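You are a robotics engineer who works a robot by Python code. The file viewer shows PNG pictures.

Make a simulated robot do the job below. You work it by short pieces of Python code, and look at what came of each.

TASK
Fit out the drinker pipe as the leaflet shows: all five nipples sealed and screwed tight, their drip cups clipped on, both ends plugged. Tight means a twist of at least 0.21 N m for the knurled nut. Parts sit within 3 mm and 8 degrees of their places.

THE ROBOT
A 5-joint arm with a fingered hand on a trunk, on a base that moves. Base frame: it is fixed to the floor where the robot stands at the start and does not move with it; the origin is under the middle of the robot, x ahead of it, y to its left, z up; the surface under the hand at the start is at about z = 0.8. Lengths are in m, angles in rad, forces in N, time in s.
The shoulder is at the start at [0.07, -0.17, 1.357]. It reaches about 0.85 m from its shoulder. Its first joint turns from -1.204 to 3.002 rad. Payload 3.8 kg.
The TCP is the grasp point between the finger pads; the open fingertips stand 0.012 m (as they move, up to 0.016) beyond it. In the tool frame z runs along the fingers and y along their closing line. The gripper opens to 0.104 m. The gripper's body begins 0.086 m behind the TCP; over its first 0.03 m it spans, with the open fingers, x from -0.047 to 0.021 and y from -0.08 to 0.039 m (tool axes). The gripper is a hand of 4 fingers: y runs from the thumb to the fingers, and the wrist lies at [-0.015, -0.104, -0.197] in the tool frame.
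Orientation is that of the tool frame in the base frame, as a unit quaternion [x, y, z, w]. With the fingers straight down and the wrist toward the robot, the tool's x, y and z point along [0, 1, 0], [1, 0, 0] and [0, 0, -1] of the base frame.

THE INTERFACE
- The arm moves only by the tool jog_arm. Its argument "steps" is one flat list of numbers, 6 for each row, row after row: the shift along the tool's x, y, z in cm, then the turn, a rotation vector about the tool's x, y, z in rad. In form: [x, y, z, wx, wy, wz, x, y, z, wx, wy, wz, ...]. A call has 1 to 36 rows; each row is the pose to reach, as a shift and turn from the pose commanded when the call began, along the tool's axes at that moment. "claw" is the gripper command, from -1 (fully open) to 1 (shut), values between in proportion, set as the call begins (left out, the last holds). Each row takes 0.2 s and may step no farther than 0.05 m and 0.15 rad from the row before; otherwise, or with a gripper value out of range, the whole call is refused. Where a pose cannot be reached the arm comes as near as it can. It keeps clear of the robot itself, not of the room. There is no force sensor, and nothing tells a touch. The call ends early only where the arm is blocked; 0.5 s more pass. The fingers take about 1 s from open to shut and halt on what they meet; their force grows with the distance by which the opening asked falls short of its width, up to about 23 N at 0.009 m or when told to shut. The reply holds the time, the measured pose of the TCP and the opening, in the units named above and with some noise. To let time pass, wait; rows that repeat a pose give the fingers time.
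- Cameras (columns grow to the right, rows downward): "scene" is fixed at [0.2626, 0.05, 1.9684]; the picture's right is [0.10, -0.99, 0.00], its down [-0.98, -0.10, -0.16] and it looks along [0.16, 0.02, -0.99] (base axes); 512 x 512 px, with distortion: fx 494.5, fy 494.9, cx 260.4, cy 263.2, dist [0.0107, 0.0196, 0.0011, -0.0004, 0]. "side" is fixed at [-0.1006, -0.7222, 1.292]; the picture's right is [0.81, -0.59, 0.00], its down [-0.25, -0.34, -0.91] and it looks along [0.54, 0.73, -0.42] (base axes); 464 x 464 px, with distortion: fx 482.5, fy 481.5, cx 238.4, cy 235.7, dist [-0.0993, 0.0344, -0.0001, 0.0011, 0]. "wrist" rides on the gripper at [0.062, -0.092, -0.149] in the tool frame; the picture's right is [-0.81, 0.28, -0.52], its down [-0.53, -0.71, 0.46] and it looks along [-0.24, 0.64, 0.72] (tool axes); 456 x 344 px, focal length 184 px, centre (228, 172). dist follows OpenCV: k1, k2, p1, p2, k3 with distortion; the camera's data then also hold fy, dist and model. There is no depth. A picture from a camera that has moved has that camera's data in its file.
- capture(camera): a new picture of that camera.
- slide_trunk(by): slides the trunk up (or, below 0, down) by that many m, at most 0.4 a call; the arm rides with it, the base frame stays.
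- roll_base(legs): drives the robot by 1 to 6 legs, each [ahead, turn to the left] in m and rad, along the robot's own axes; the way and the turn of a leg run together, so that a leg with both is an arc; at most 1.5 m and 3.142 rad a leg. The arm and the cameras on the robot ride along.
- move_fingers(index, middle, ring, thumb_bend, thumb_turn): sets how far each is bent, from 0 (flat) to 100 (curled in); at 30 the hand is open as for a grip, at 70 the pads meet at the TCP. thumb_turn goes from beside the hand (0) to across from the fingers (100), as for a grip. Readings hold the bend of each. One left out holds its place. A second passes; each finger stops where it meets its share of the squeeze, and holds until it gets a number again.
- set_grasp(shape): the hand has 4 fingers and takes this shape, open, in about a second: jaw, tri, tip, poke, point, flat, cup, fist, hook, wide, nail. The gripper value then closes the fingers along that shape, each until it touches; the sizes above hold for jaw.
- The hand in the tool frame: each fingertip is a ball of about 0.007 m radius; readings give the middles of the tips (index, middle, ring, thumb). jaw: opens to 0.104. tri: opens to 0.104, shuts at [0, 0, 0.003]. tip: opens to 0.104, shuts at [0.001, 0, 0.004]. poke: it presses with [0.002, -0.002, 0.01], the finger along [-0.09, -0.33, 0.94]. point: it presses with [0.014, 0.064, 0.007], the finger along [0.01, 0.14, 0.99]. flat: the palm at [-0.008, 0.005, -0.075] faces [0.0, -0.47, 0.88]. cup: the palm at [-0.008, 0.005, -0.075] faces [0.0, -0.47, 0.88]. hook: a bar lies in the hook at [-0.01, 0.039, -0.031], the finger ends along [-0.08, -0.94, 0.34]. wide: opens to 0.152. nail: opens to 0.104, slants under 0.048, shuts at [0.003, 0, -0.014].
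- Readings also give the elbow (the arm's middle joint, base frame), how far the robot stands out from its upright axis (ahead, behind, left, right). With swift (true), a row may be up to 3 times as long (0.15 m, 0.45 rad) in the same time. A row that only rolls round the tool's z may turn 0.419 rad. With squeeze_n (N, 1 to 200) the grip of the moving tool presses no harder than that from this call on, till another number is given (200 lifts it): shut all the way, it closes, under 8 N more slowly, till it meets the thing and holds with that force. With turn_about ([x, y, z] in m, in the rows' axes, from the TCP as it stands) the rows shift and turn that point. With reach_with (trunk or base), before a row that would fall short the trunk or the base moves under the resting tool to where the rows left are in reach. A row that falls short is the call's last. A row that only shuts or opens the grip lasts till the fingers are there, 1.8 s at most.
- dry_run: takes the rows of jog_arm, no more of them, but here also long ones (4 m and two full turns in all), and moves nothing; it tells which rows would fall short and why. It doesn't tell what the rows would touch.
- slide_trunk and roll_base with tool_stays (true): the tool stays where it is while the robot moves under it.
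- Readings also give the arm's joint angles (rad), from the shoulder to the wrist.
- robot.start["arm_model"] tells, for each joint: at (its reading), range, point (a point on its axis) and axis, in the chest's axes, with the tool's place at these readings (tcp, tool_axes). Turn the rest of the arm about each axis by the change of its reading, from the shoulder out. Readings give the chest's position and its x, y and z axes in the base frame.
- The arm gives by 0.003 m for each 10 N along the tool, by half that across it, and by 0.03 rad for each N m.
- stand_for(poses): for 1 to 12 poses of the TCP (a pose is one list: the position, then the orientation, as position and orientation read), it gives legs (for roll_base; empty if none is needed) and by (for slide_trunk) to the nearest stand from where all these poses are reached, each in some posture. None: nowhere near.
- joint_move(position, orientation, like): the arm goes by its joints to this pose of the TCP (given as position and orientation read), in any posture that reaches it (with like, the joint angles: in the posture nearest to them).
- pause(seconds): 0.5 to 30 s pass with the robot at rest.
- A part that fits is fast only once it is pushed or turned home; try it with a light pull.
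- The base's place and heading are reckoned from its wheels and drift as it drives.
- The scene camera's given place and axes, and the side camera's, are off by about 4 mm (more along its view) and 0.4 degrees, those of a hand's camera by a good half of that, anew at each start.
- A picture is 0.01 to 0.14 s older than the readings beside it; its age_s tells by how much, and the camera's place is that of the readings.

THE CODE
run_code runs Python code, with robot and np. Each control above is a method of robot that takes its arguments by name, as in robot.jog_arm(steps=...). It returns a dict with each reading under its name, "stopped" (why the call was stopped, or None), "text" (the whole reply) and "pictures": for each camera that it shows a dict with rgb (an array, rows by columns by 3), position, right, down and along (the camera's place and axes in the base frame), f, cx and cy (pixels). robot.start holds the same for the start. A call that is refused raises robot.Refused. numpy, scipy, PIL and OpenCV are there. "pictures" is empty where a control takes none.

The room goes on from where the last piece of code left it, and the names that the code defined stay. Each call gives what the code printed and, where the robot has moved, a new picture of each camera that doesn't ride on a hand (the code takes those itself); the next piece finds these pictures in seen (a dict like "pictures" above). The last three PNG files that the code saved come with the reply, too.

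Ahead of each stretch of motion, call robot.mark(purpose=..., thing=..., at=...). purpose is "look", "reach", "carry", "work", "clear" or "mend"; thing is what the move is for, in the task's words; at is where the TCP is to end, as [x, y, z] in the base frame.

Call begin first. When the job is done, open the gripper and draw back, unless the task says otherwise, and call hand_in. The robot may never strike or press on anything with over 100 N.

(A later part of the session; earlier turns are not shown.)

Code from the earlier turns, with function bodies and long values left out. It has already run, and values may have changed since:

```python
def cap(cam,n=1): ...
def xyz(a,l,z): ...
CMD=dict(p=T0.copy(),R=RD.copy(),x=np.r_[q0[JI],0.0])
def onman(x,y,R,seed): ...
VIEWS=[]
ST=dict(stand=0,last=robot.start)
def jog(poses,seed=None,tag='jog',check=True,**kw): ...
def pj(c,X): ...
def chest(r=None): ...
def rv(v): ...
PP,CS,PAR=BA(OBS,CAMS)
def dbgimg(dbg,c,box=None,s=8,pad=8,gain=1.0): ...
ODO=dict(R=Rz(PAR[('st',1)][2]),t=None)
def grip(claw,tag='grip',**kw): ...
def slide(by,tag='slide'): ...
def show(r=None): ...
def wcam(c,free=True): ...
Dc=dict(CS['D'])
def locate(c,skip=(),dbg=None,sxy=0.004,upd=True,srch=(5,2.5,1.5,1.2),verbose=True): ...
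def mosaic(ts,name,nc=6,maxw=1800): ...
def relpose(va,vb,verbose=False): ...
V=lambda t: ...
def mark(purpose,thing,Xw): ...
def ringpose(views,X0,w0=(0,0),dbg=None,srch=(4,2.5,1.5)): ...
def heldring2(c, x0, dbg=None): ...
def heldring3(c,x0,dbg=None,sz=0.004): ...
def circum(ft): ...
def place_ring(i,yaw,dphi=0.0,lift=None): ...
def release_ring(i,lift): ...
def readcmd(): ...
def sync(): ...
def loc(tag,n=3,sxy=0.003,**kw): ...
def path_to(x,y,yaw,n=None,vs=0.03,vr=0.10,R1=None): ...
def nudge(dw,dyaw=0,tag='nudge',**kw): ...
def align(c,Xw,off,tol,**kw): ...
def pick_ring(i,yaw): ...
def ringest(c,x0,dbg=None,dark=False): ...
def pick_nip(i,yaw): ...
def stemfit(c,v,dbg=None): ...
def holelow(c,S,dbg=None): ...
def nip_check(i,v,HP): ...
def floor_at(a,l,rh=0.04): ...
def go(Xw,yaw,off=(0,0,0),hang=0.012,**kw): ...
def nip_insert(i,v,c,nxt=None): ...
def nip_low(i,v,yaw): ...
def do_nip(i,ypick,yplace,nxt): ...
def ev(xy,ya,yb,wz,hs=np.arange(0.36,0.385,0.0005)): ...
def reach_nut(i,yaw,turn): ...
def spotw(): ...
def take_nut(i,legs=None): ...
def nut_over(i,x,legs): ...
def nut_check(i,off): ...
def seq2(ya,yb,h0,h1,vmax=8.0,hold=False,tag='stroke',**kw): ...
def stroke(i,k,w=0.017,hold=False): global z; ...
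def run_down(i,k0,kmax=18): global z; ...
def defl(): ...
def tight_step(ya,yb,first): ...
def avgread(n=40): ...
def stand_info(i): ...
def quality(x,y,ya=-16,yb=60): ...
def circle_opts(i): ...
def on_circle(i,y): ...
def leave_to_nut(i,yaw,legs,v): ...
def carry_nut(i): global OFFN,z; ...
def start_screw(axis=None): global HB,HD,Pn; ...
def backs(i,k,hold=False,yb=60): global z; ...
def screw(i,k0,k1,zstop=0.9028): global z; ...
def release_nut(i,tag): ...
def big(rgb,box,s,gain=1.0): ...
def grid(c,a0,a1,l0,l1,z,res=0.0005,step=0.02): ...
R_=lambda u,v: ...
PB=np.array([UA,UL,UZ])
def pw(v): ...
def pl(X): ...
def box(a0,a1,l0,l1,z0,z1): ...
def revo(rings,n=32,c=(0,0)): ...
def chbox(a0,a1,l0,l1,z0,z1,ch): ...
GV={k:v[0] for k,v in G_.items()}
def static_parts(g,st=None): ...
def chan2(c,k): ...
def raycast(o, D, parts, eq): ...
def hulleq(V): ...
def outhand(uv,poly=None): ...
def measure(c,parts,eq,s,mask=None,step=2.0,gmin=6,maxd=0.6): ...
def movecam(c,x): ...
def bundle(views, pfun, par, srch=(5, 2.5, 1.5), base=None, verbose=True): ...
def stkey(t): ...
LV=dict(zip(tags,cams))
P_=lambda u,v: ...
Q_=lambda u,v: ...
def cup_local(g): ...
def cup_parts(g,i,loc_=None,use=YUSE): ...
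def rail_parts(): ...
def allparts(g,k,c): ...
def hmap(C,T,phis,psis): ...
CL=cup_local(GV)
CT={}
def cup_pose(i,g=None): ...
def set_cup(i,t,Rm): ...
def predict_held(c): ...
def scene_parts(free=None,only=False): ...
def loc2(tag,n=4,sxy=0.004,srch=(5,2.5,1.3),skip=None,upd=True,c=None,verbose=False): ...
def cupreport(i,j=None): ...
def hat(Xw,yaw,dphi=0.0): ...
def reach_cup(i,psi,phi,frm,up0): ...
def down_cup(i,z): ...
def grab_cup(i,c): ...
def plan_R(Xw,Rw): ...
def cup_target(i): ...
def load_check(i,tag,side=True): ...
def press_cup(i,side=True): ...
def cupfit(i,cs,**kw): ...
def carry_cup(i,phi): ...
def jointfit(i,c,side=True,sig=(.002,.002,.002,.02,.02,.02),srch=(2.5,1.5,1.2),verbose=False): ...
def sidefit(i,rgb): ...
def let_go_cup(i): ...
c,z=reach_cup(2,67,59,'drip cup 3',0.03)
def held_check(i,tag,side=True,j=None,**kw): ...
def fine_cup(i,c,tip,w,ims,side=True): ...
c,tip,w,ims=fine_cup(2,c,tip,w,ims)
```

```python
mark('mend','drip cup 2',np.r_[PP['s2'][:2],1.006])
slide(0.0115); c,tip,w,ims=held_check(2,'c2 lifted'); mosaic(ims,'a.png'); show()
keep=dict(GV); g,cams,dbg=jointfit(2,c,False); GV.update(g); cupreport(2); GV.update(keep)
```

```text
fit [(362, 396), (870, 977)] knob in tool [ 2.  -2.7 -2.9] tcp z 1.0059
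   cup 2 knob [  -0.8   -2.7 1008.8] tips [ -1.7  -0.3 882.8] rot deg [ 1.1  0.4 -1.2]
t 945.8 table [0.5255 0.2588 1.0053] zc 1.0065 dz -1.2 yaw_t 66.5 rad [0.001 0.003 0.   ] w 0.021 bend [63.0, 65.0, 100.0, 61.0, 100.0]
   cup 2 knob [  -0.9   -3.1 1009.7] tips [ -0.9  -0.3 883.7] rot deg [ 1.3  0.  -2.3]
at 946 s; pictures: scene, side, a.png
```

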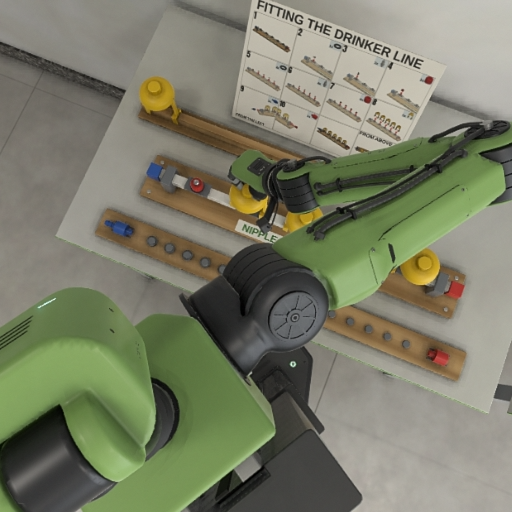

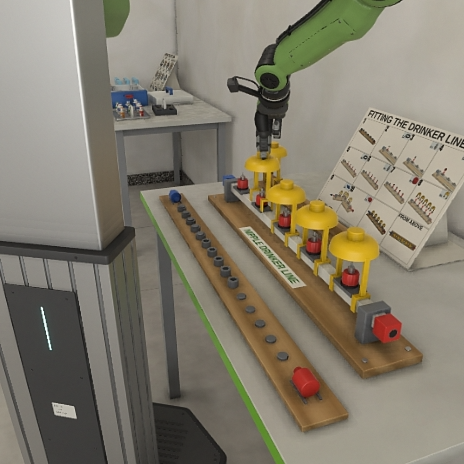

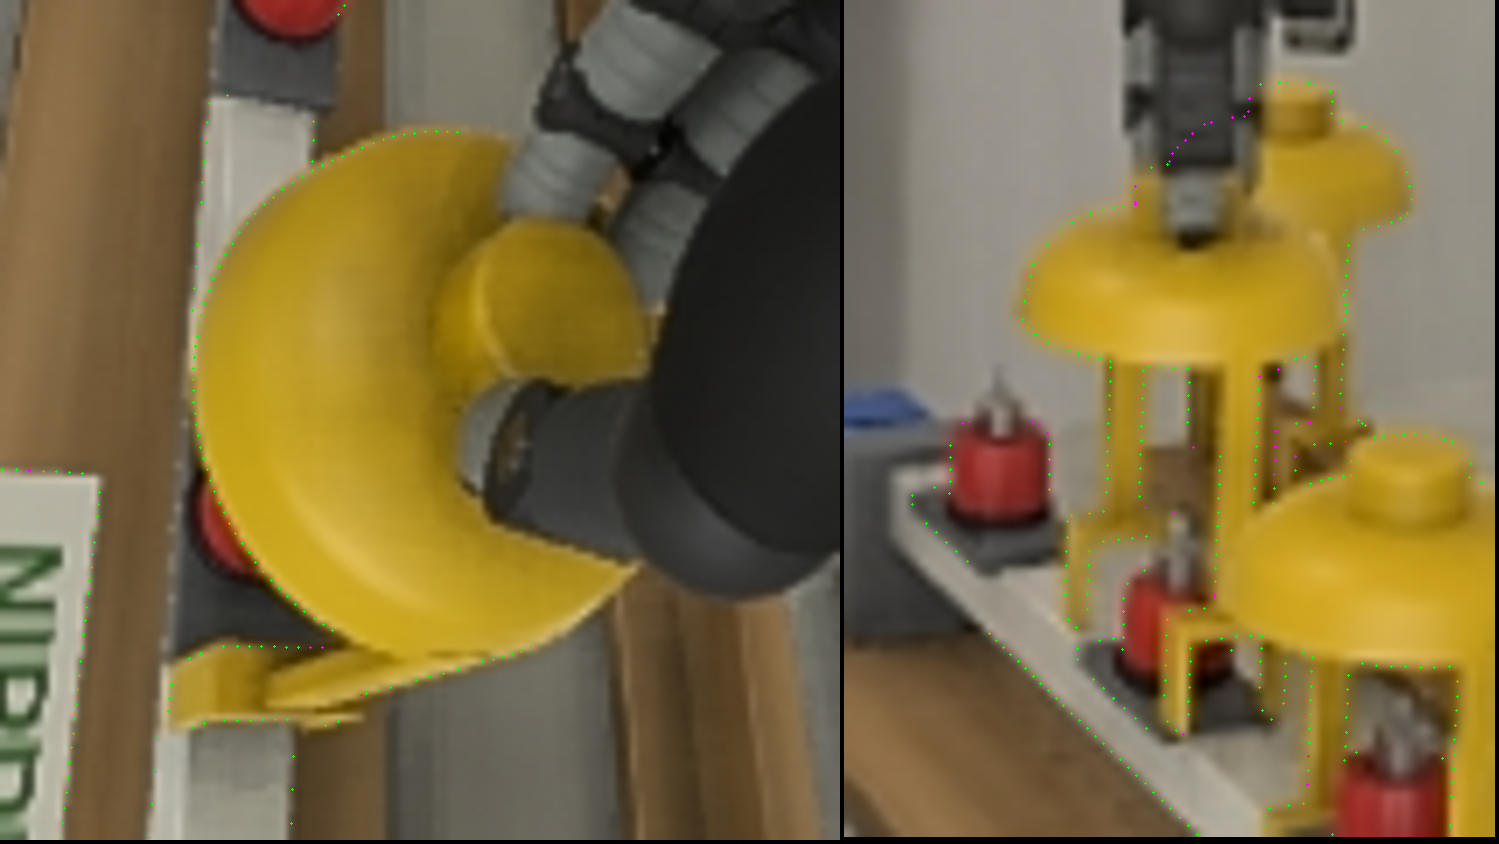

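```python
def adjust_plan(c,d,rot,pivot):
    p,R=c['tool']; dR=rv(rot); dp=pivot+d+dR@(p-pivot)-p; cc,B=chest(); M=B.T@ODO['R'].T; dpc=M@dp; Rn=M@dR@M.T@CMD['R']; p0=CMD['p'].copy()
    seed=CMD['x'].copy(); seed[5]=-p0[2]; pa,seed,m=onman(p0[0],p0[1],CMD['R'],seed); pb,seed,m=onman(p0[0]+dpc[0],p0[1]+dpc[1],Rn,seed)
    if m<0.02: raise RuntimeError('margin')
    return [(p0+pb-pa,Rn)],seed,(pb-pa)[2]-dpc[2]
def cup_adjust(i,c,tip,w,tilt=True,yaw=None):
    t,Rm=cup_pose(i); piv=t+Rm@[0,0,-0.126]; rot=-np.array([w[0]*tilt,w[1]*tilt,w[2] if yaw is None else yaw])@PB; d=np.r_[np.array([-0.0001,-0.0002])-tip[:2],0]@PB
    o,sd,dz=adjust_plan(c,d,rot,piv); print('   adjust dz %.1f'%(dz*1e3))
    if tip[2]+dz<0.8815: slide(0.883-tip[2]-dz)
    jog(o,sd,'nudge',check=False)
cup_adjust(2,c,tip,w,yaw=np.radians(-1.4)); c,tip,w,ims=held_check(2,'c2 low'); mosaic(ims,'a.png')
keep=dict(GV); g,cams,dbg=jointfit(2,c,False); GV.update(g); cupreport(2); GV.update(keep)
```

```text
adjust dz 5.7
   fit [(355, 391), (841, 957)] knob in tool [ 2.  -2.6 -2.8] tcp z 1.0117
   cup 2 knob [  -0.1    0.2 1014.4] tips [ -0.4  -0.2 888.4] rot deg [-0.2  0.1 -0.2]
   cup 2 knob [  -0.2   -0.3 1015.5] tips [  0.5  -0.2 889.5] rot deg [ 0.1 -0.3 -1. ]
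at 946 s; pictures: scene, side, a.png
```

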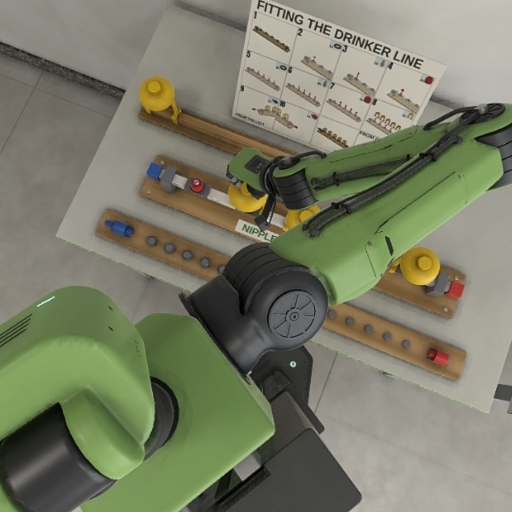

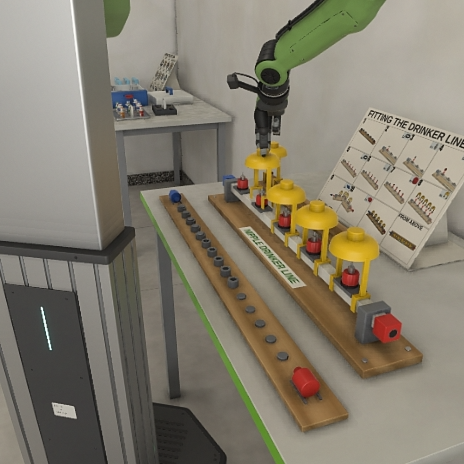

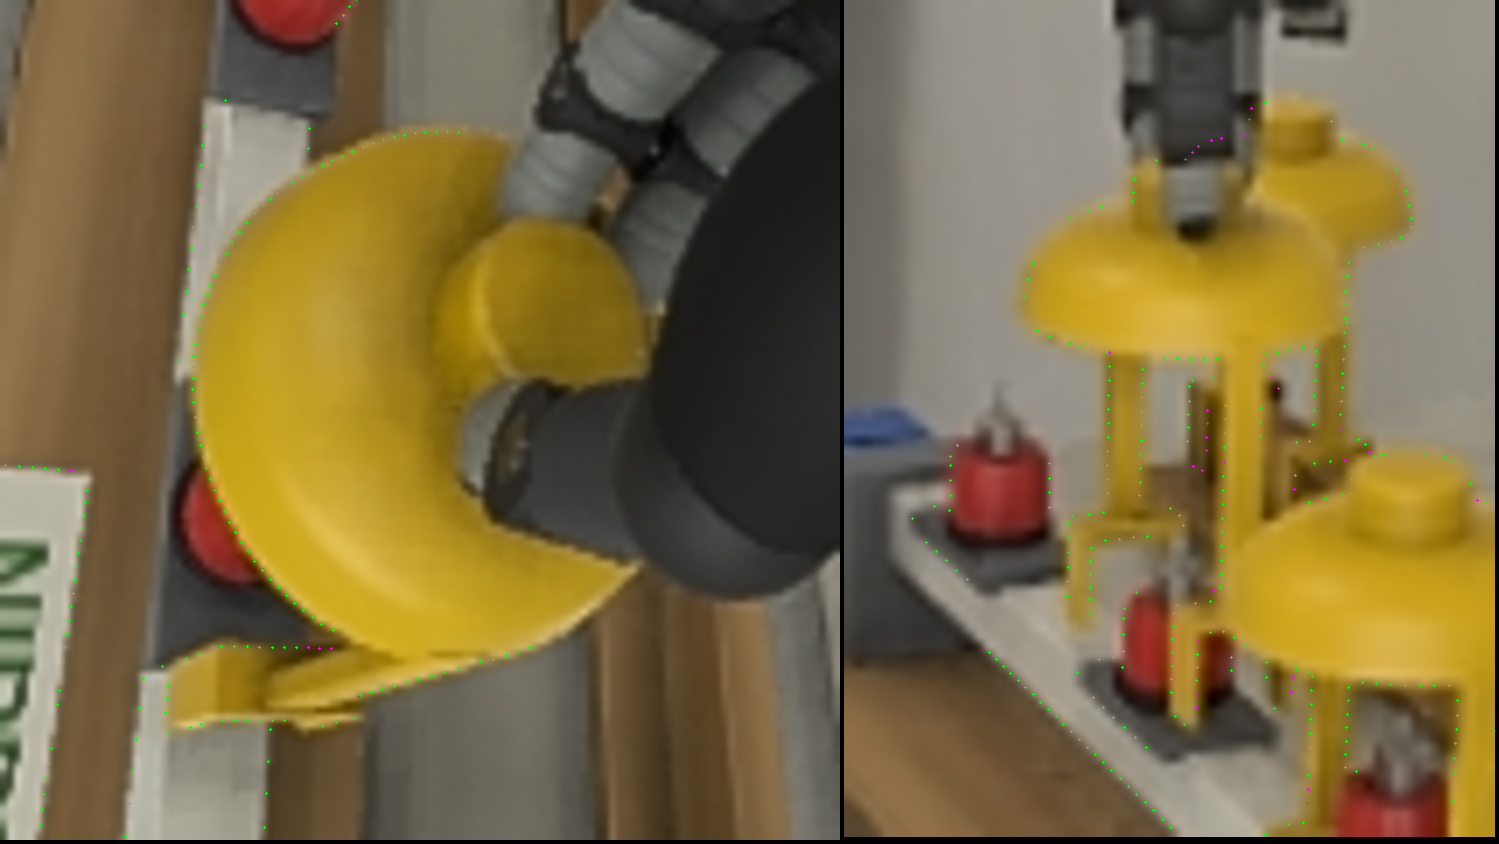

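```python
def press_cup(i,side=True):
    z0=GV[f'c{i}_z']; slide(0.9980-z0); c,ims=load_check(i,f'c{i} entering',side)
    if abs(GV[f'c{i}_z']-0.9980)>0.0018: mosaic(ims,'a.png'); raise RuntimeError('not entering')
    mark('work',f'drip cup {i}',np.r_[PP[f's{i}'][:2],0.9745]); slide(0.9787-0.0048-GV[f'c{i}_z']); c,im2=load_check(i,f'c{i} pressed',side)
    if abs(GV[f'c{i}_z']-0.9787)>0.0011: mosaic(im2,'a.png'); raise RuntimeError('not seated')
    slide(0.0072); c,im3=load_check(i,f'c{i} pulled',side); mosaic(im2[-1:]+im3,'a.png')
    if abs(GV[f'c{i}_z']-0.9787)>0.001: raise RuntimeError('came up')
mark('carry','drip cup 2',np.r_[PP['s2'][:2],0.9765]); press_cup(2)
```

```text
fit [(125, 140), (127, 161)] knob in tool [ 2.  -2.5 -2.2] tcp z 0.9954 cmd 0.9960 read 0.9941
   cup 2 knob [  0.    0.5 997.6] tips [  0.   -0.1 871.6] rot deg [-0.3  0.  -0.2]
   fit [(116, 134), (135, 157)] knob in tool [ 0.8 -3.4 -3. ] tcp z 0.9759 cmd 0.9722 read 0.9747
   cup 2 knob [ -0.3  -0.7 978.9] tips [ -0.9  -0.9 852.9] rot deg [-0.1  0.3 -0. ]
   fit [(126, 137), (129, 161)] knob in tool [ 2.  -2.5 -2.2] tcp z 0.9791 cmd 0.9794 read 0.9786
   cup 2 knob [ -0.1   0.1 981.2] tips [ -1.   -0.8 855.2] rot deg [-0.4  0.4 -0. ]
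Traceback (most recent call last):
  File "code177", line 9, in <module>
    mark('carry','drip cup 2',np.r_[PP['s2'][:2],0.9765]); press_cup(2)
                                                           ~~~~~~~~~^^^
  File "code177", line 8, in press_cup
    if abs(GV[f'c{i}_z']-0.9787)>0.001: raise RuntimeError('came up')
                                        ^^^^^^^^^^^^^^^^^^^^^^^^^^^^^
RuntimeError: came up
at 949 s; pictures: scene, side, a.png
```

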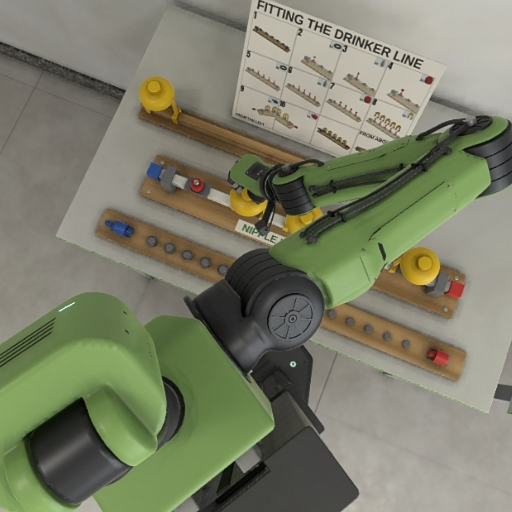

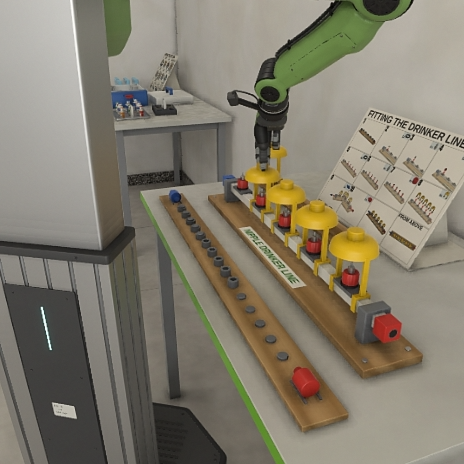

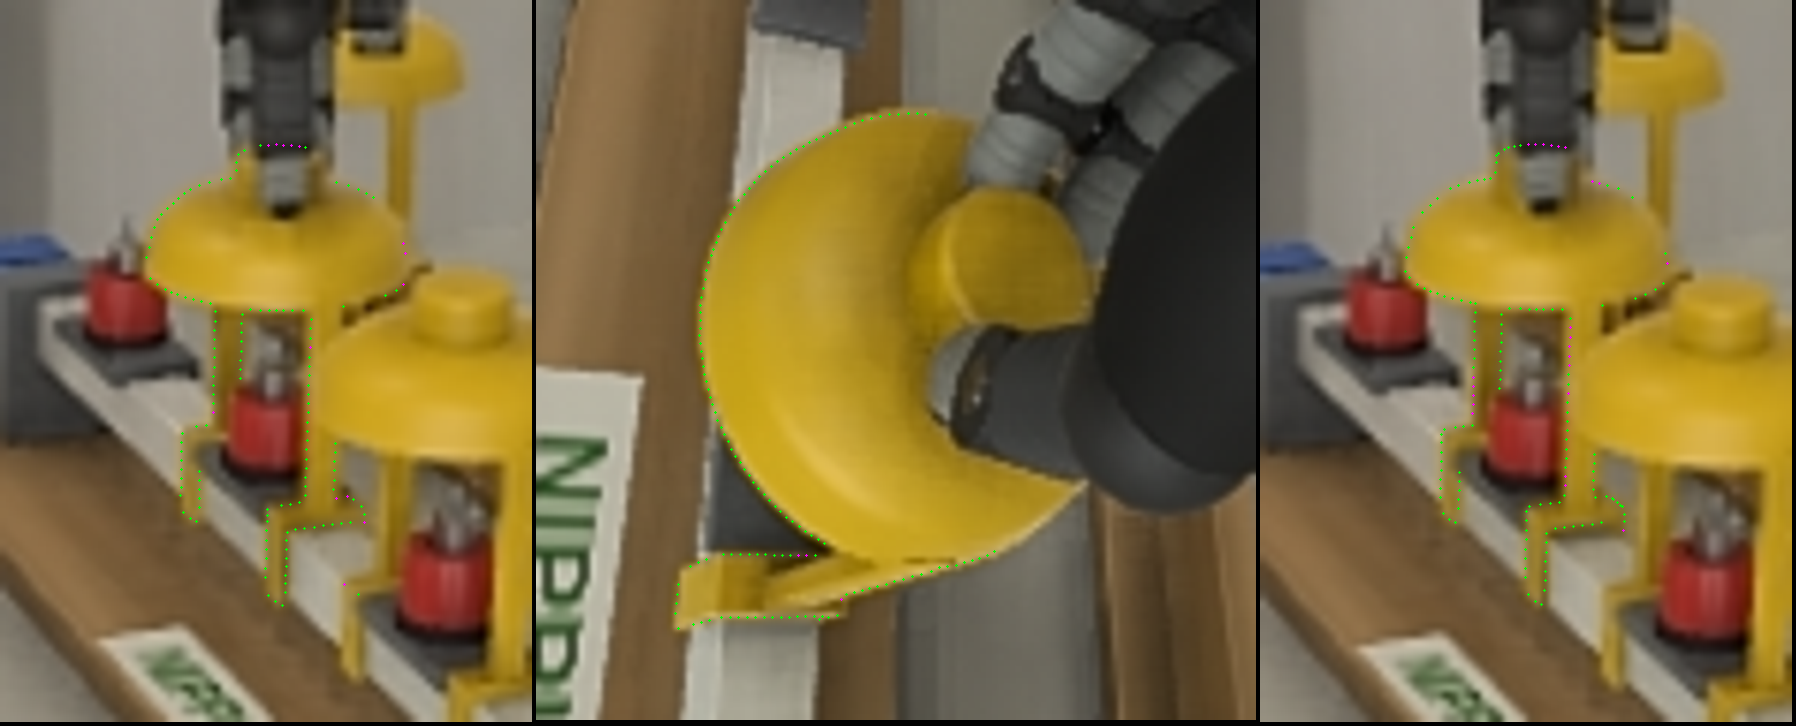

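```python
def home_cup(i,over=0.0075):
    mark('work',f'drip cup {i}',np.r_[PP[f's{i}'][:2],0.9745]); slide(0.9787-over-GV[f'c{i}_z']); c,im2=load_check(i,f'c{i} pressed')
    if abs(GV[f'c{i}_z']-0.9787)>0.0011: mosaic(im2,'a.png'); raise RuntimeError('not seated')
    slide(over+0.0022); c,im3=load_check(i,f'c{i} pulled'); mosaic(im2[-1:]+im3,'a.png')
    if abs(GV[f'c{i}_z']-0.9787)>0.001: raise RuntimeError('came up')
home_cup(2)
```

```text
fit [(124, 137), (123, 155)] knob in tool [ 0.3 -3.7 -3.7] tcp z 0.9752 cmd 0.9694 read 0.9744
   cup 2 knob [  0.2  -1.1 978.9] tips [ -1.   -0.7 852.9] rot deg [0.2 0.6 0.1]
   fit [(119, 139), (130, 159)] knob in tool [ 1.8 -2.3 -2.3] tcp z 0.9792 cmd 0.9791 read 0.9785
   cup 2 knob [  0.3   0.3 981.5] tips [ -1.   -0.7 855.5] rot deg [-0.5  0.6 -0.2]
Traceback (most recent call last):
  File "code178", line 7, in <module>
    home_cup(2)
    ~~~~~~~~^^^
  File "code178", line 6, in home_cup
    if abs(GV[f'c{i}_z']-0.9787)>0.001: raise RuntimeError('came up')
                                        ^^^^^^^^^^^^^^^^^^^^^^^^^^^^^
RuntimeError: came up
at 951 s; pictures: scene, side, a.png
```

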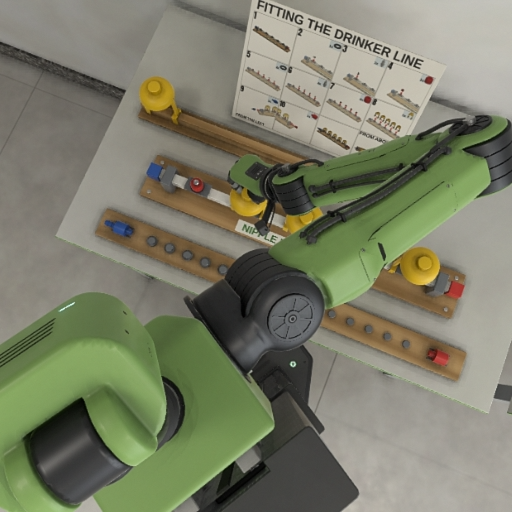

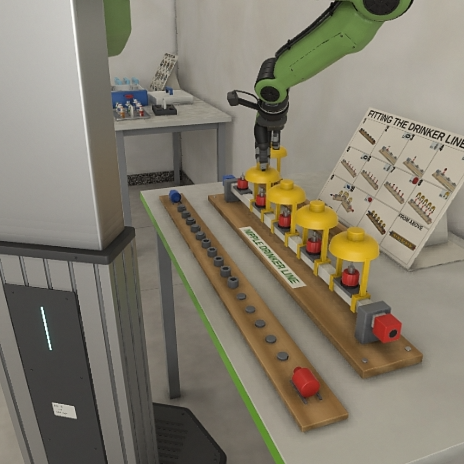

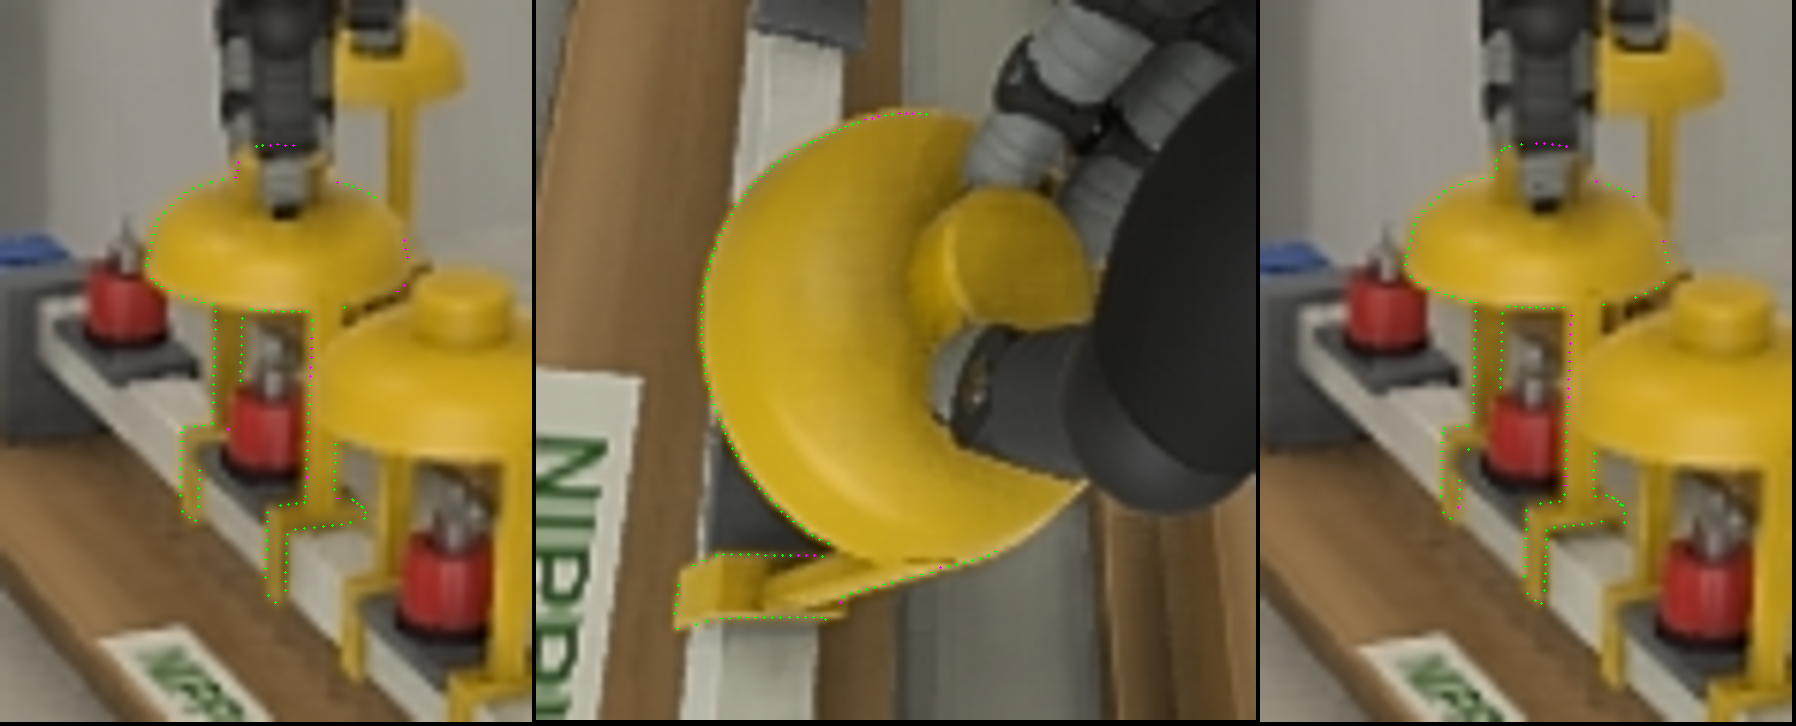

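```python
print('side z now %.2f'%(sidefit(2,cap('side',16)['rgb'])*1e3))
mark('work','drip cup 2',np.r_[PP['s2'][:2],0.9745]); slide(0.9787-0.0085-GV['c2_z']); c,im2=load_check(2,'c2 pressed'); print('side z pressed %.2f'%(sidefit(2,cap('side',16)['rgb'])*1e3),ST['last']['fingertips'])
grip(1,squeeze_n=2); c,im3=load_check(2,'c2 weak'); print(ST['last']['fingertips'])
slide(0.0085+0.002); c,im4=load_check(2,'c2 pulled'); print('side z pulled %.2f'%(sidefit(2,cap('side',16)['rgb'])*1e3),ST['last']['fingertips']); mosaic(im2[-1:]+im4,'a.png')
```

```text
side z now 981.36
   fit [(112, 136), (129, 153)] knob in tool [ 0.  -4.  -3.8] tcp z 0.9749 cmd 0.9678 read 0.9738
   cup 2 knob [ -0.2  -1.3 978.8] tips [ -1.   -0.8 852.8] rot deg [ 0.2  0.3 -0.3]
side z pressed 978.63 [[0.0082, 0.0144, 0.0027], [-0.0087, 0.0134, 0.0038], [-0.0249, -0.0037, -0.0663], [-0.0007, -0.0217, 0.002]]
   fit [(119, 135), (125, 154)] knob in tool [-0.7 -4.2 -3.8] tcp z 0.9751 cmd 0.9678 read 0.9738
   cup 2 knob [ -0.2  -1.5 979. ] tips [ -1.1  -0.8 853. ] rot deg [ 0.3  0.4 -0.1]
[[0.0085, 0.0151, 0.0032], [-0.0087, 0.0134, 0.0038], [-0.025, -0.004, -0.0644], [-0.0018, -0.0201, 0.0015]]
   fit [(115, 131), (124, 156)] knob in tool [ 1.2 -3.1 -0.7] tcp z 0.9781 cmd 0.9783 read 0.9768
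   cup 2 knob [  0.3  -1.3 978.8] tips [ -1.1  -0.6 852.8] rot deg [ 0.3  0.6 -0.1]
side z pulled 978.67 [[0.0082, 0.017, 0.0036], [-0.008, 0.0153, 0.004], [-0.025, -0.0069, -0.0603], [0.0, -0.022, 0.0036]]
at 953 s; pictures: scene, side, a.png
```

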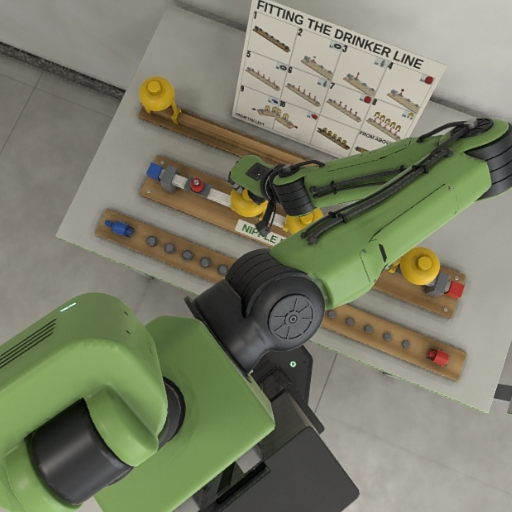

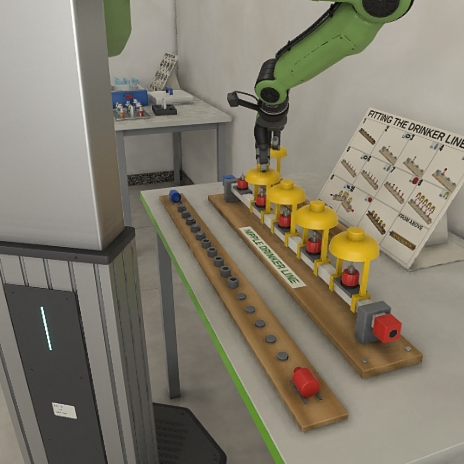

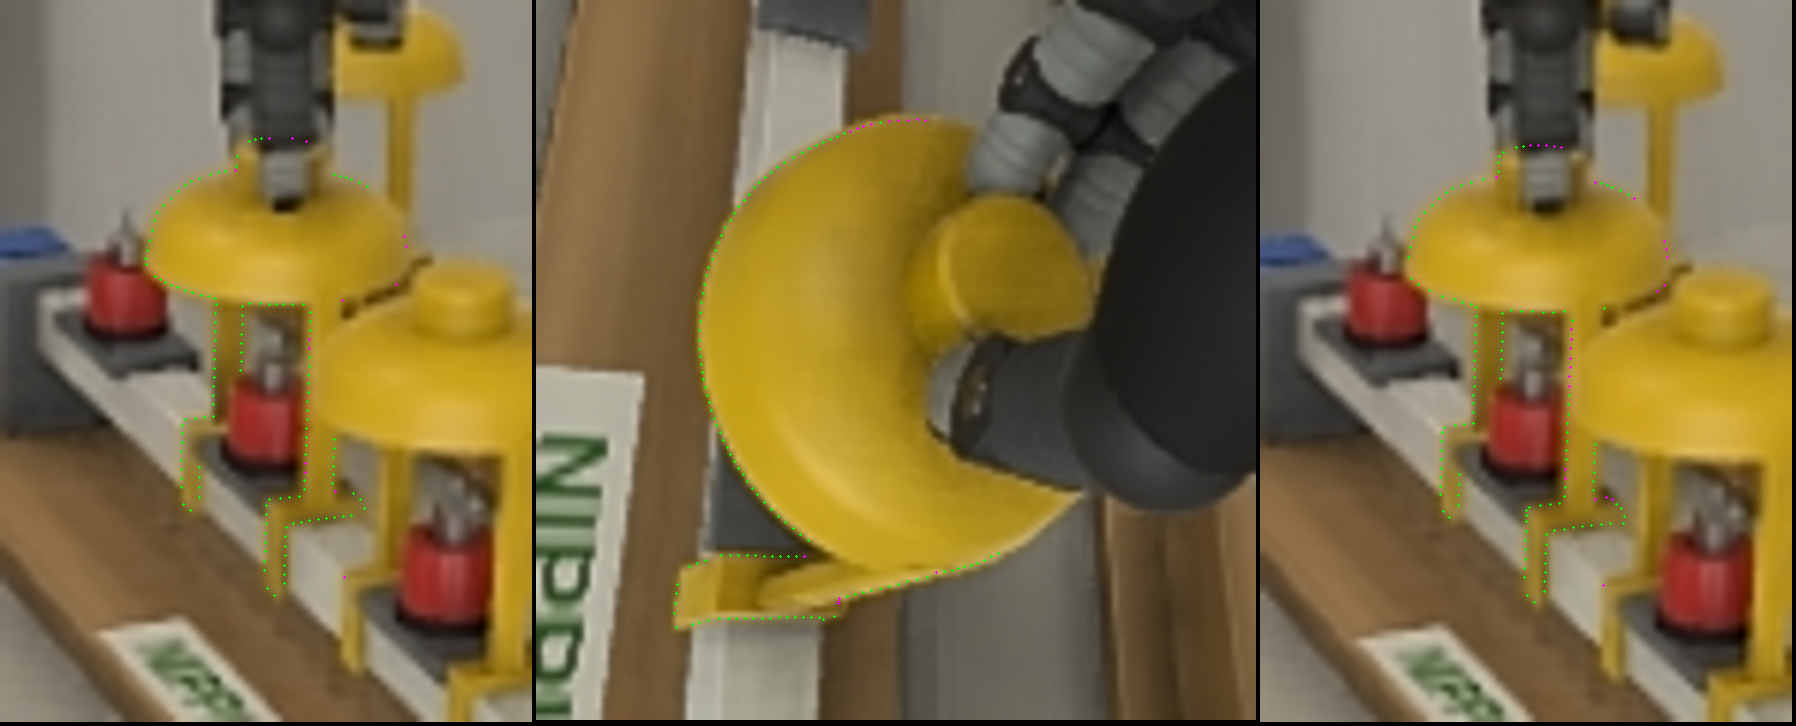

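```python
grip(1,squeeze_n=12); c,im3=load_check(2,'c2 regrip'); print('side z %.2f'%(sidefit(2,cap('side',16)['rgb'])*1e3),ST['last']['fingertips'])
slide(0.0015); c,im4=load_check(2,'c2 pulled'); print('side z pulled %.2f'%(sidefit(2,cap('side',16)['rgb'])*1e3),ST['last']['fingertips']); mosaic(im4,'a.png')
print(relpose(V('c2 regrip'),V('c2 pulled'))[0])
```

```text
fit [(113, 138), (128, 153)] knob in tool [ 1.3 -3.  -0.6] tcp z 0.9783 cmd 0.9783 read 0.9768
   cup 2 knob [  0.2  -1.  978.8] tips [ -0.9  -0.6 852.9] rot deg [ 0.2  0.5 -0.3]
side z 978.58 [[0.0092, 0.0149, 0.0035], [-0.0084, 0.0137, 0.0036], [-0.0244, -0.0047, -0.0624], [-0.0009, -0.0205, 0.0033]]
   fit [(118, 135), (123, 153)] knob in tool [ 2.1 -3.  -0.2] tcp z 0.9787 cmd 0.9798 read 0.9782
   cup 2 knob [ -0.   -1.4 978.9] tips [ -0.8  -0.3 852.9] rot deg [ 0.5  0.4 -0.3]
side z pulled 978.67 [[0.0091, 0.0164, 0.0035], [-0.0084, 0.0137, 0.0036], [-0.0247, -0.0042, -0.0648], [-0.0005, -0.0204, 0.0026]]
[-0.7722 -0.2518 -0.9087  1.662   0.0011 -0.1844]
at 955 s; pictures: scene, side, a.png
```

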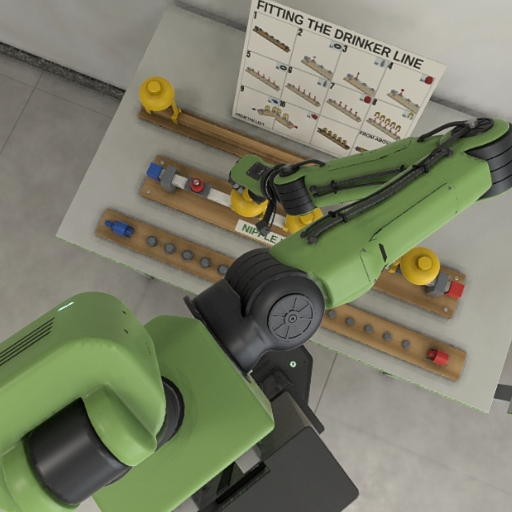

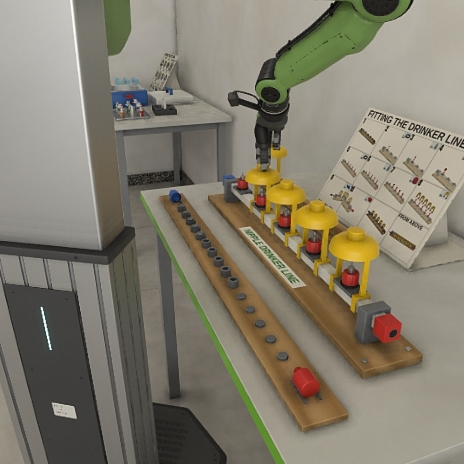

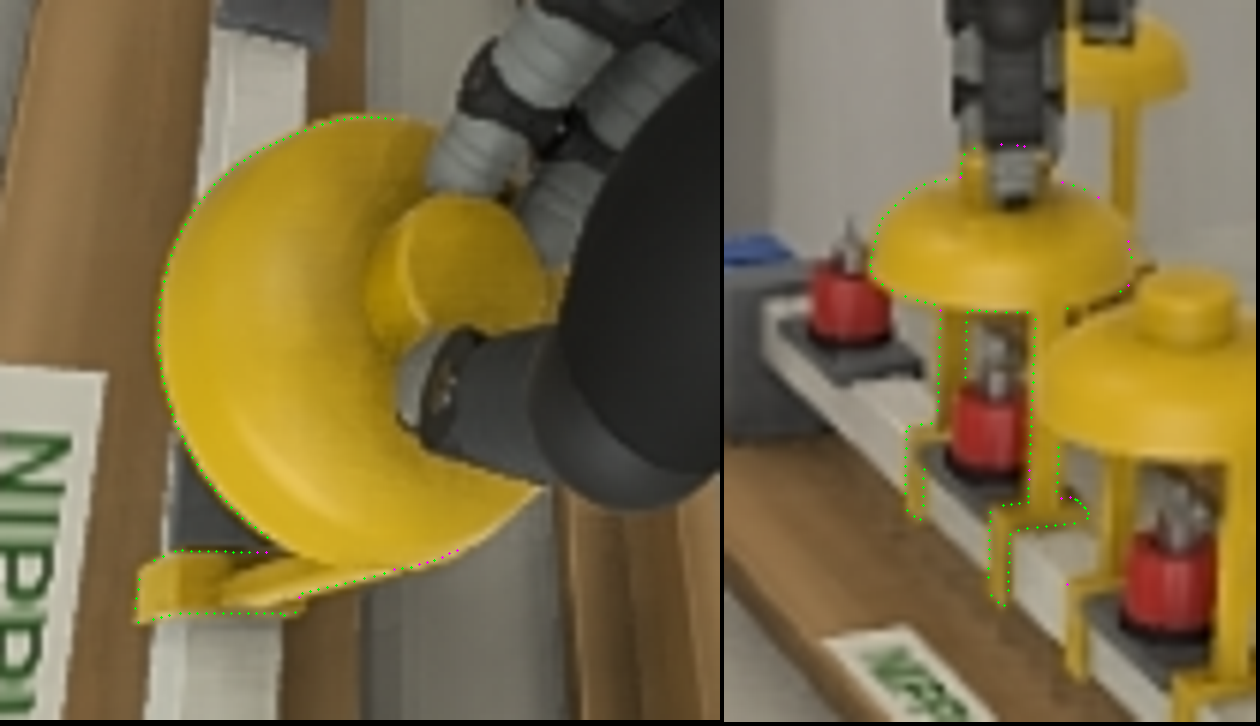

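```python
let_go_cup(2)
Dc['rgb']=cap('side',24)['rgb']; CS['S']['rgb']=cap('scene',24)['rgb']; S_=CS['S']
mosaic([big(Dc['rgb'],(280,355,335,410),10),big(Dc['rgb'],(350,295,415,360),9),big(Dc['rgb'],(160,180,195,215),15),big(S_['rgb'],(100,212,142,245),14),big(S_['rgb'],(418,340,458,372),14),big(S_['rgb'],(140,155,190,200),11)],'a.png',nc=3)
cand=[]
for v in VIEWS:
    if 'r' not in v or v['rgb'].shape[0]!=344: continue
    cc=wcam(v)
    for nm,X in(('blue',xyz(0.374,0.532,0.826)),('red',xyz(0.373,-0.27,0.826)),('bend',pw([0,0.37,0.862])),('rend',pw([0,-0.37,0.862]))):
        d=X-cc['position']; u=pj(cc,X)
        if d@cc['along']>0.03 and 15<u[0]<440 and 15<u[1]<330 and outhand([u])[0]: cand.append((nm,round(float(np.linalg.norm(d)),3),v['tag'],np.round(u).tolist(),v['r']['time']))
for nm in('blue','red','bend','rend'):
    L_=sorted([x for x in cand if x[0]==nm],key=lambda x:x[1]); print(nm,len(L_),[x[1:] for x in L_[:60:5]])
```

```text
side z pulled 978.41 released 978.42
blue 199 [(0.282, '19 end', [33.0, 124.0], 183.0), (0.284, '7 end', [32.0, 125.0], 104.4), (0.284, '13 end', [33.0, 124.0], 143.1), (0.285, '3 end', [32.0, 126.0], 78.2), (0.286, '4 end', [34.0, 125.0], 84.7), (0.316, 'twist released', [117.0, 98.0], 213.6), (0.339, 'ring low s1', [160.0, 106.0], 21.2), (0.349, '20 before', [188.0, 102.0], 186.6), (0.35, '17 before', [188.0, 102.0], 166.3), (0.351, '5 before', [187.0, 106.0], 88.0), (0.352, '4 before', [187.0, 104.0], 81.6), (0.353, '3 before', [186.0, 105.0], 75.4)]
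red 5 [(0.208, 'n5 down', [275.0, 266.0], 748.9)]
bend 182 [(0.254, '19 end', [188.0, 137.0], 183.0), (0.255, '16 end', [186.0, 135.0], 162.9), (0.256, '7 end', [186.0, 138.0], 104.4), (0.256, '13 end', [187.0, 136.0], 143.1), (0.257, '6 end', [187.0, 137.0], 97.8), (0.267, 'c2 gripped', [48.0, 166.0], 936.5), (0.312, 'c3 down', [53.0, 110.0], 911.7), (0.325, 's2 st14', [119.0, 60.0], 456.4), (0.326, 's2 st6', [120.0, 60.0], 407.4), (0.326, 's2 st16', [119.0, 59.0], 468.5), (0.329, 's2 st3', [119.0, 64.0], 388.2), (0.349, 's2 t4', [181.0, 68.0], 490.2)]
rend 23 [(0.218, 's5 b6', [224.0, 330.0], 798.7), (0.225, 's5 b15', [253.0, 320.0], 859.9), (0.264, 'n low s5', [220.0, 317.0], 755.9), (0.308, 'n high s5', [201.0, 314.0], 753.3), (0.37, 'c5 above', [201.0, 303.0], 877.5)]
at 956 s; pictures: scene, side, a.png
```

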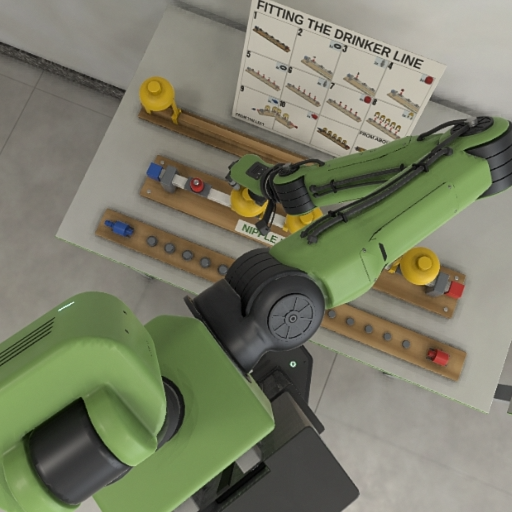

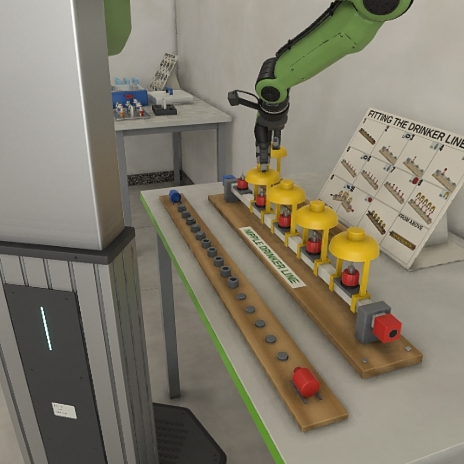

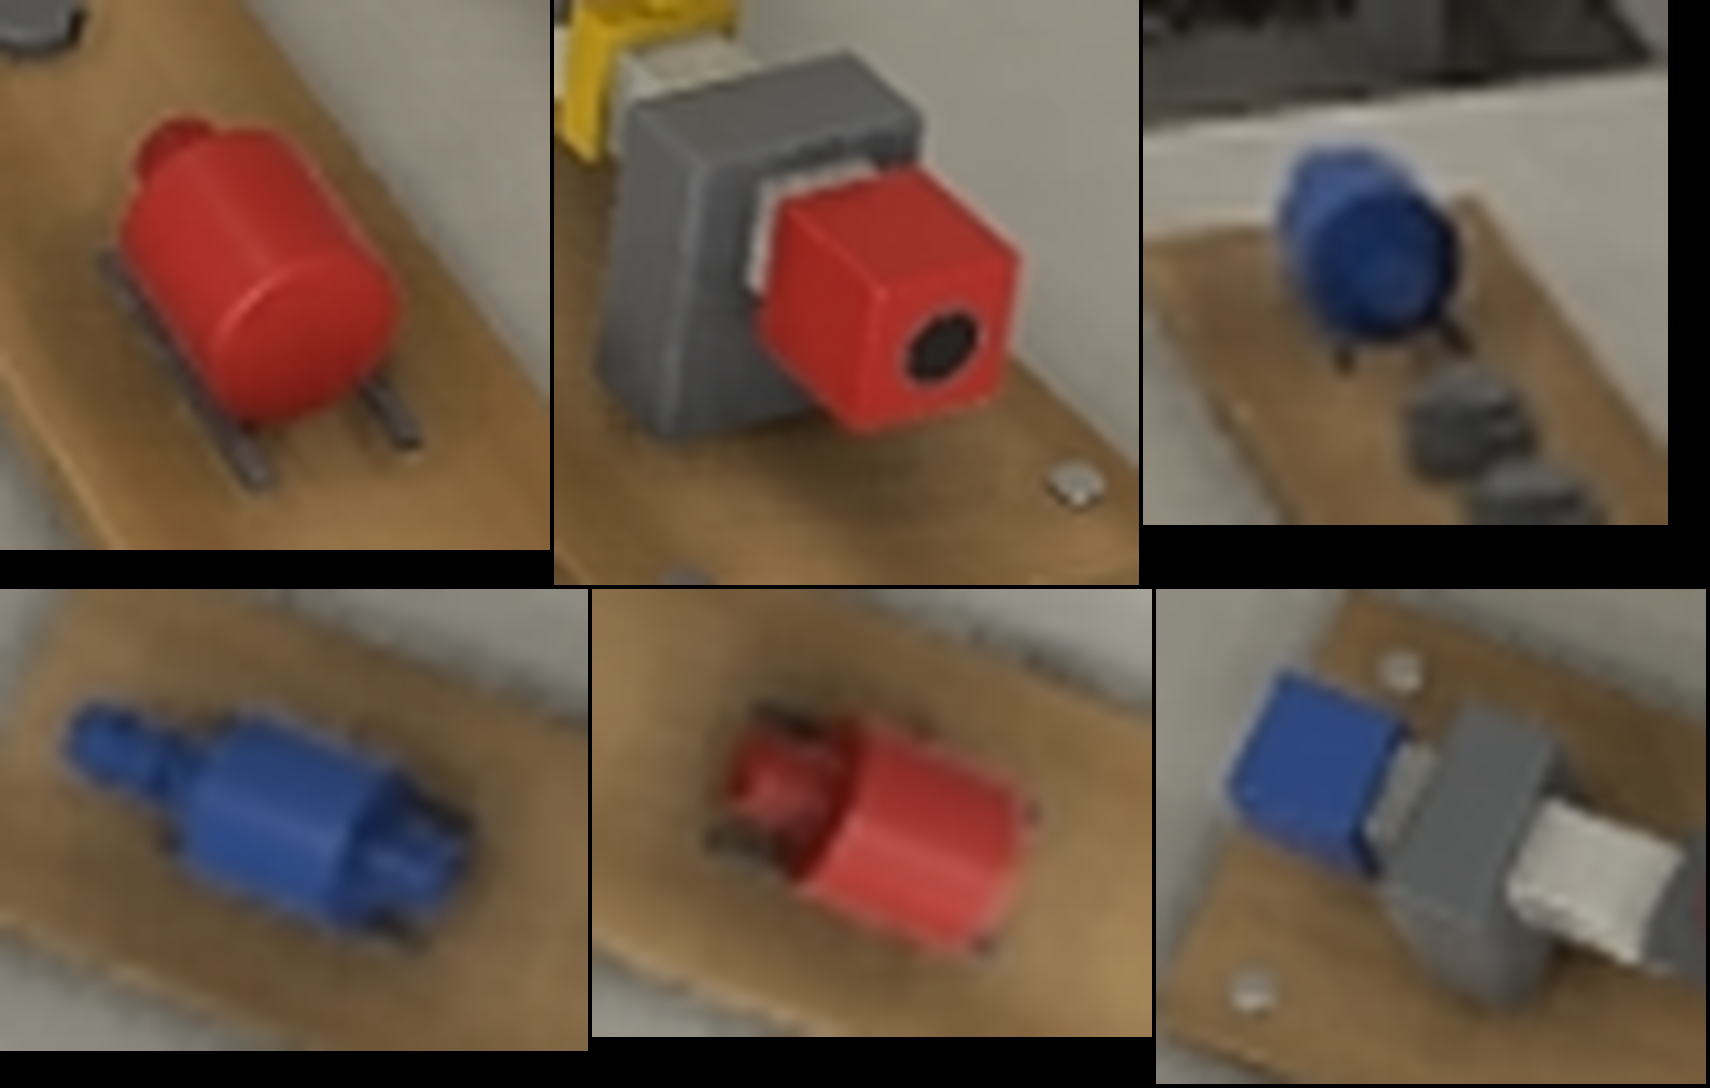

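```python
def revl(rings,n=24):      # solid of revolution about the pipe direction; rings (r,l)
    V_=revo(rings,n); return np.c_[V_[:,0],V_[:,2],V_[:,1]]
PD={'b_r':(0.0145,.001),'b_len':(0.029,.002),'st_r':(0.0072,.001),'st_len':(0.016,.002),'st_ch':(0.001,.001),'hb_r':(0.006,.001),'hb_len':(0.025,.003)}
PPZ={'blue_a':(-0.1495,.002),'blue_l':(0.384,.003),'blue_z':(0.8275,.002),'blue_rx':(0,.01),'blue_rz':(0,.02),'red_a':(-0.149,.002),'red_l':(-0.386,.003),'red_z':(0.8275,.002),'red_rx':(0,.01),'red_rz':(0,.02)}
ED={'cu_h':(0.0145,.001),'cu_z':(0.8625,.001),'cub_l0':(0.354,.003),'cub_l1':(0.382,.003),'cur_l0':(0.354,.003),'cur_l1':(0.382,.003),'bl_h':(0.0235,.001),'bl_l0':(0.323,.002),'bl_l1':(0.343,.002),'bl_z':(0.897,.001)}
RK={'rk_a':(-0.1496,.001),'rk_l':(0.0001,.001),'rk_d':(0.04587,.0002),'rk_s':(0,.002),'rp_r':(0.0125,.001),'rp_z':(0.822,.002),'rt_r':(0.0085,.001),'rt_z':(0.827,.001),'sl_r':(0.0105,.001),'sl_z':(0.8268,.001),'np_r':(0.009,.001),'np_z':(0.8155,.001)}
BG=('wood','white','grey','none','black','steel','yellow')
def plug_local(g,nm):
    sg=1 if nm=='blue' else -1     # outward direction; origin: middle of the barrel's inner face
    P=[('barrel',revl([(g['b_r']-0.0008,0),(g['b_r'],sg*0.0008),(g['b_r'],sg*(g['b_len']-0.0008)),(g['b_r']-0.0008,sg*g['b_len'])])),
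       ('stem',revl([(g['st_r'],sg*0.001),(g['st_r'],-sg*(g['st_len']-0.002)),(g['st_r']-g['st_ch'],-sg*g['st_len'])],20))]
    if nm=='blue': P.append(('barb',revl([(g['hb_r'],g['b_len']-0.001),(g['hb_r'],g['b_len']+g['hb_len'])],16)))
    return P
def plug_parts(g,nm,use=True):
    Rm=rv(np.array([g[nm+'_rx'],0,g[nm+'_rz']])); t=np.array([g[nm+'_a'],g[nm+'_l'],g[nm+'_z']])
    return [(n+nm,pw(V_@Rm.T+t),nm,(nm,-1,BG) if use and n!='barb' else None) for n,V_ in plug_local(g,nm)]
def end_parts(g):
    P=[]
    for sg,nm,k in((1,'blue','cub'),(-1,'red','cur')):
        P.append(('block'+nm,pw(box(-g['bl_h'],g['bl_h'],sg*g['bl_l0'],sg*g['bl_l1'],0.819,g['bl_z'])),'grey',('blue',-1,('wood',))))
        P.append(('cube'+nm,pw(box(-g['cu_h'],g['cu_h'],sg*g[k+'_l0'],sg*g[k+'_l1'],g['cu_z']-g['cu_h'],g['cu_z']+g['cu_h'])),nm,(nm,-1,BG)))
    return P
def rack_parts(g,old=None):
    P=[('rack',pw(box(-0.183,-0.116,-0.455,0.455,0.8,0.8115)),'wood',None)]; U=('blue',-1,('wood',))
    for k in range(15):
        l=g['rk_l']+(7-k)*g['rk_d']; cc=(g['rk_a']+g['rk_s']*l,l); u=U if old is None or k in old else None
        if k<5: P+=[('peg',pw(revo([(g['rp_r'],0.8115),(g['rp_r'],g['rp_z'])],16,cc)),'grey',u),('pegt',pw(revo([(g['rt_r'],0.82),(g['rt_r'],g['rt_z'])],16,cc)),'grey',u)]
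        elif k<10: P.append(('sleeve',pw(revo([(g['sl_r'],0.8115),(g['sl_r'],g['sl_z'])],16,cc)),'grey',u))
        else: P.append(('npeg',pw(revo([(g['np_r'],0.8115),(g['np_r'],g['np_z'])],16,cc)),'grey',u))
    return P
_static=static_parts
def static2(g,st=None): return [p for p in _static(g,st) if not p[0].startswith(('block','cube'))]+end_parts(g)
for D_ in (PD,PPZ,ED,RK): GV.update({k:v[0] for k,v in D_.items()})
def pf(g,k,c):
    st,old,cups=k; return static2(g,st)+rack_parts(g,old)+plug_parts(g,'blue')+plug_parts(g,'red')+[p for i in cups for p in cup_parts(GV,i,CL,None)]
R10=tuple(range(10)); R14=tuple(range(14))
spec=[('s2 st14',((3,2,2,2,2),R10,())),('s2 t4',((3,2,2,2,2),R10,())),('s2 b12',((3,2,2,2,2),R10,())),('s2 t1',((3,2,2,2,2),R10,())),('s3 released',((3,3,2,2,2),R10,())),('s5 b15',((3,3,3,3,2),R14,())),('s5 rel2',((3,3,3,3,2),R14,())),('s4 st12',((3,3,3,2,2),R10,())),('n5 down',((3,3,3,3,2),R14,()))]
views=[]
for t,k in spec:
    c0=LV[t] if t in LV else locate(wcam(V(t)),upd=False,sxy=0.008,srch=(10,5,2,1.2),verbose=False)
    views.append(dict(cam=c0,sig=np.array([.005,.005,.001,.002,.002,.008]),mask=outhand,key=k,step=2.5))
g,cams,dbg=bundle(views,pf,{},srch=(8,4,2))
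mosaic([dbgimg(dbg[i],cams[i],(0,0,380,344),1.55) for i in range(len(views))],'a.png',nc=3)
```

```text
s2 st14 [-2.  -0.4  1.  -1.4 -1.4  7.2] n 275 / 276 med 0.09
  s2 t4 [-0.1 -0.7  0.4 -2.7 -0.8 -2.3] n 377 / 381 med 0.18
  s2 b12 [ 0.2 -0.5  0.3  0.2 -0.4 -0.9] n 322 / 324 med 0.18
  s2 t1 [-0.1 -1.3  0.7 -1.3 -2.4 -4.6] n 360 / 364 med 0.15
  s3 released [-0.1  0.  -0.1 -1.6 -2.2  0. ] n 522 / 535 med 0.10
  s5 b15 [-0.2 -0.1  0.3 -0.4 -4.1 -0.1] n 394 / 404 med 0.12
  s5 rel2 [ 0.2  0.1 -0.6  1.2 -1.3  0.6] n 233 / 235 med 0.08
  s4 st12 [ 0.1  0.  -0.1  0.5  0.5  0.2] n 304 / 306 med 0.09
  n5 down [ 0.6 -0.9  0.6 -4.3 -6.4  6.3] n 250 / 251 med 0.20
at 956 s; pictures: a.png
```

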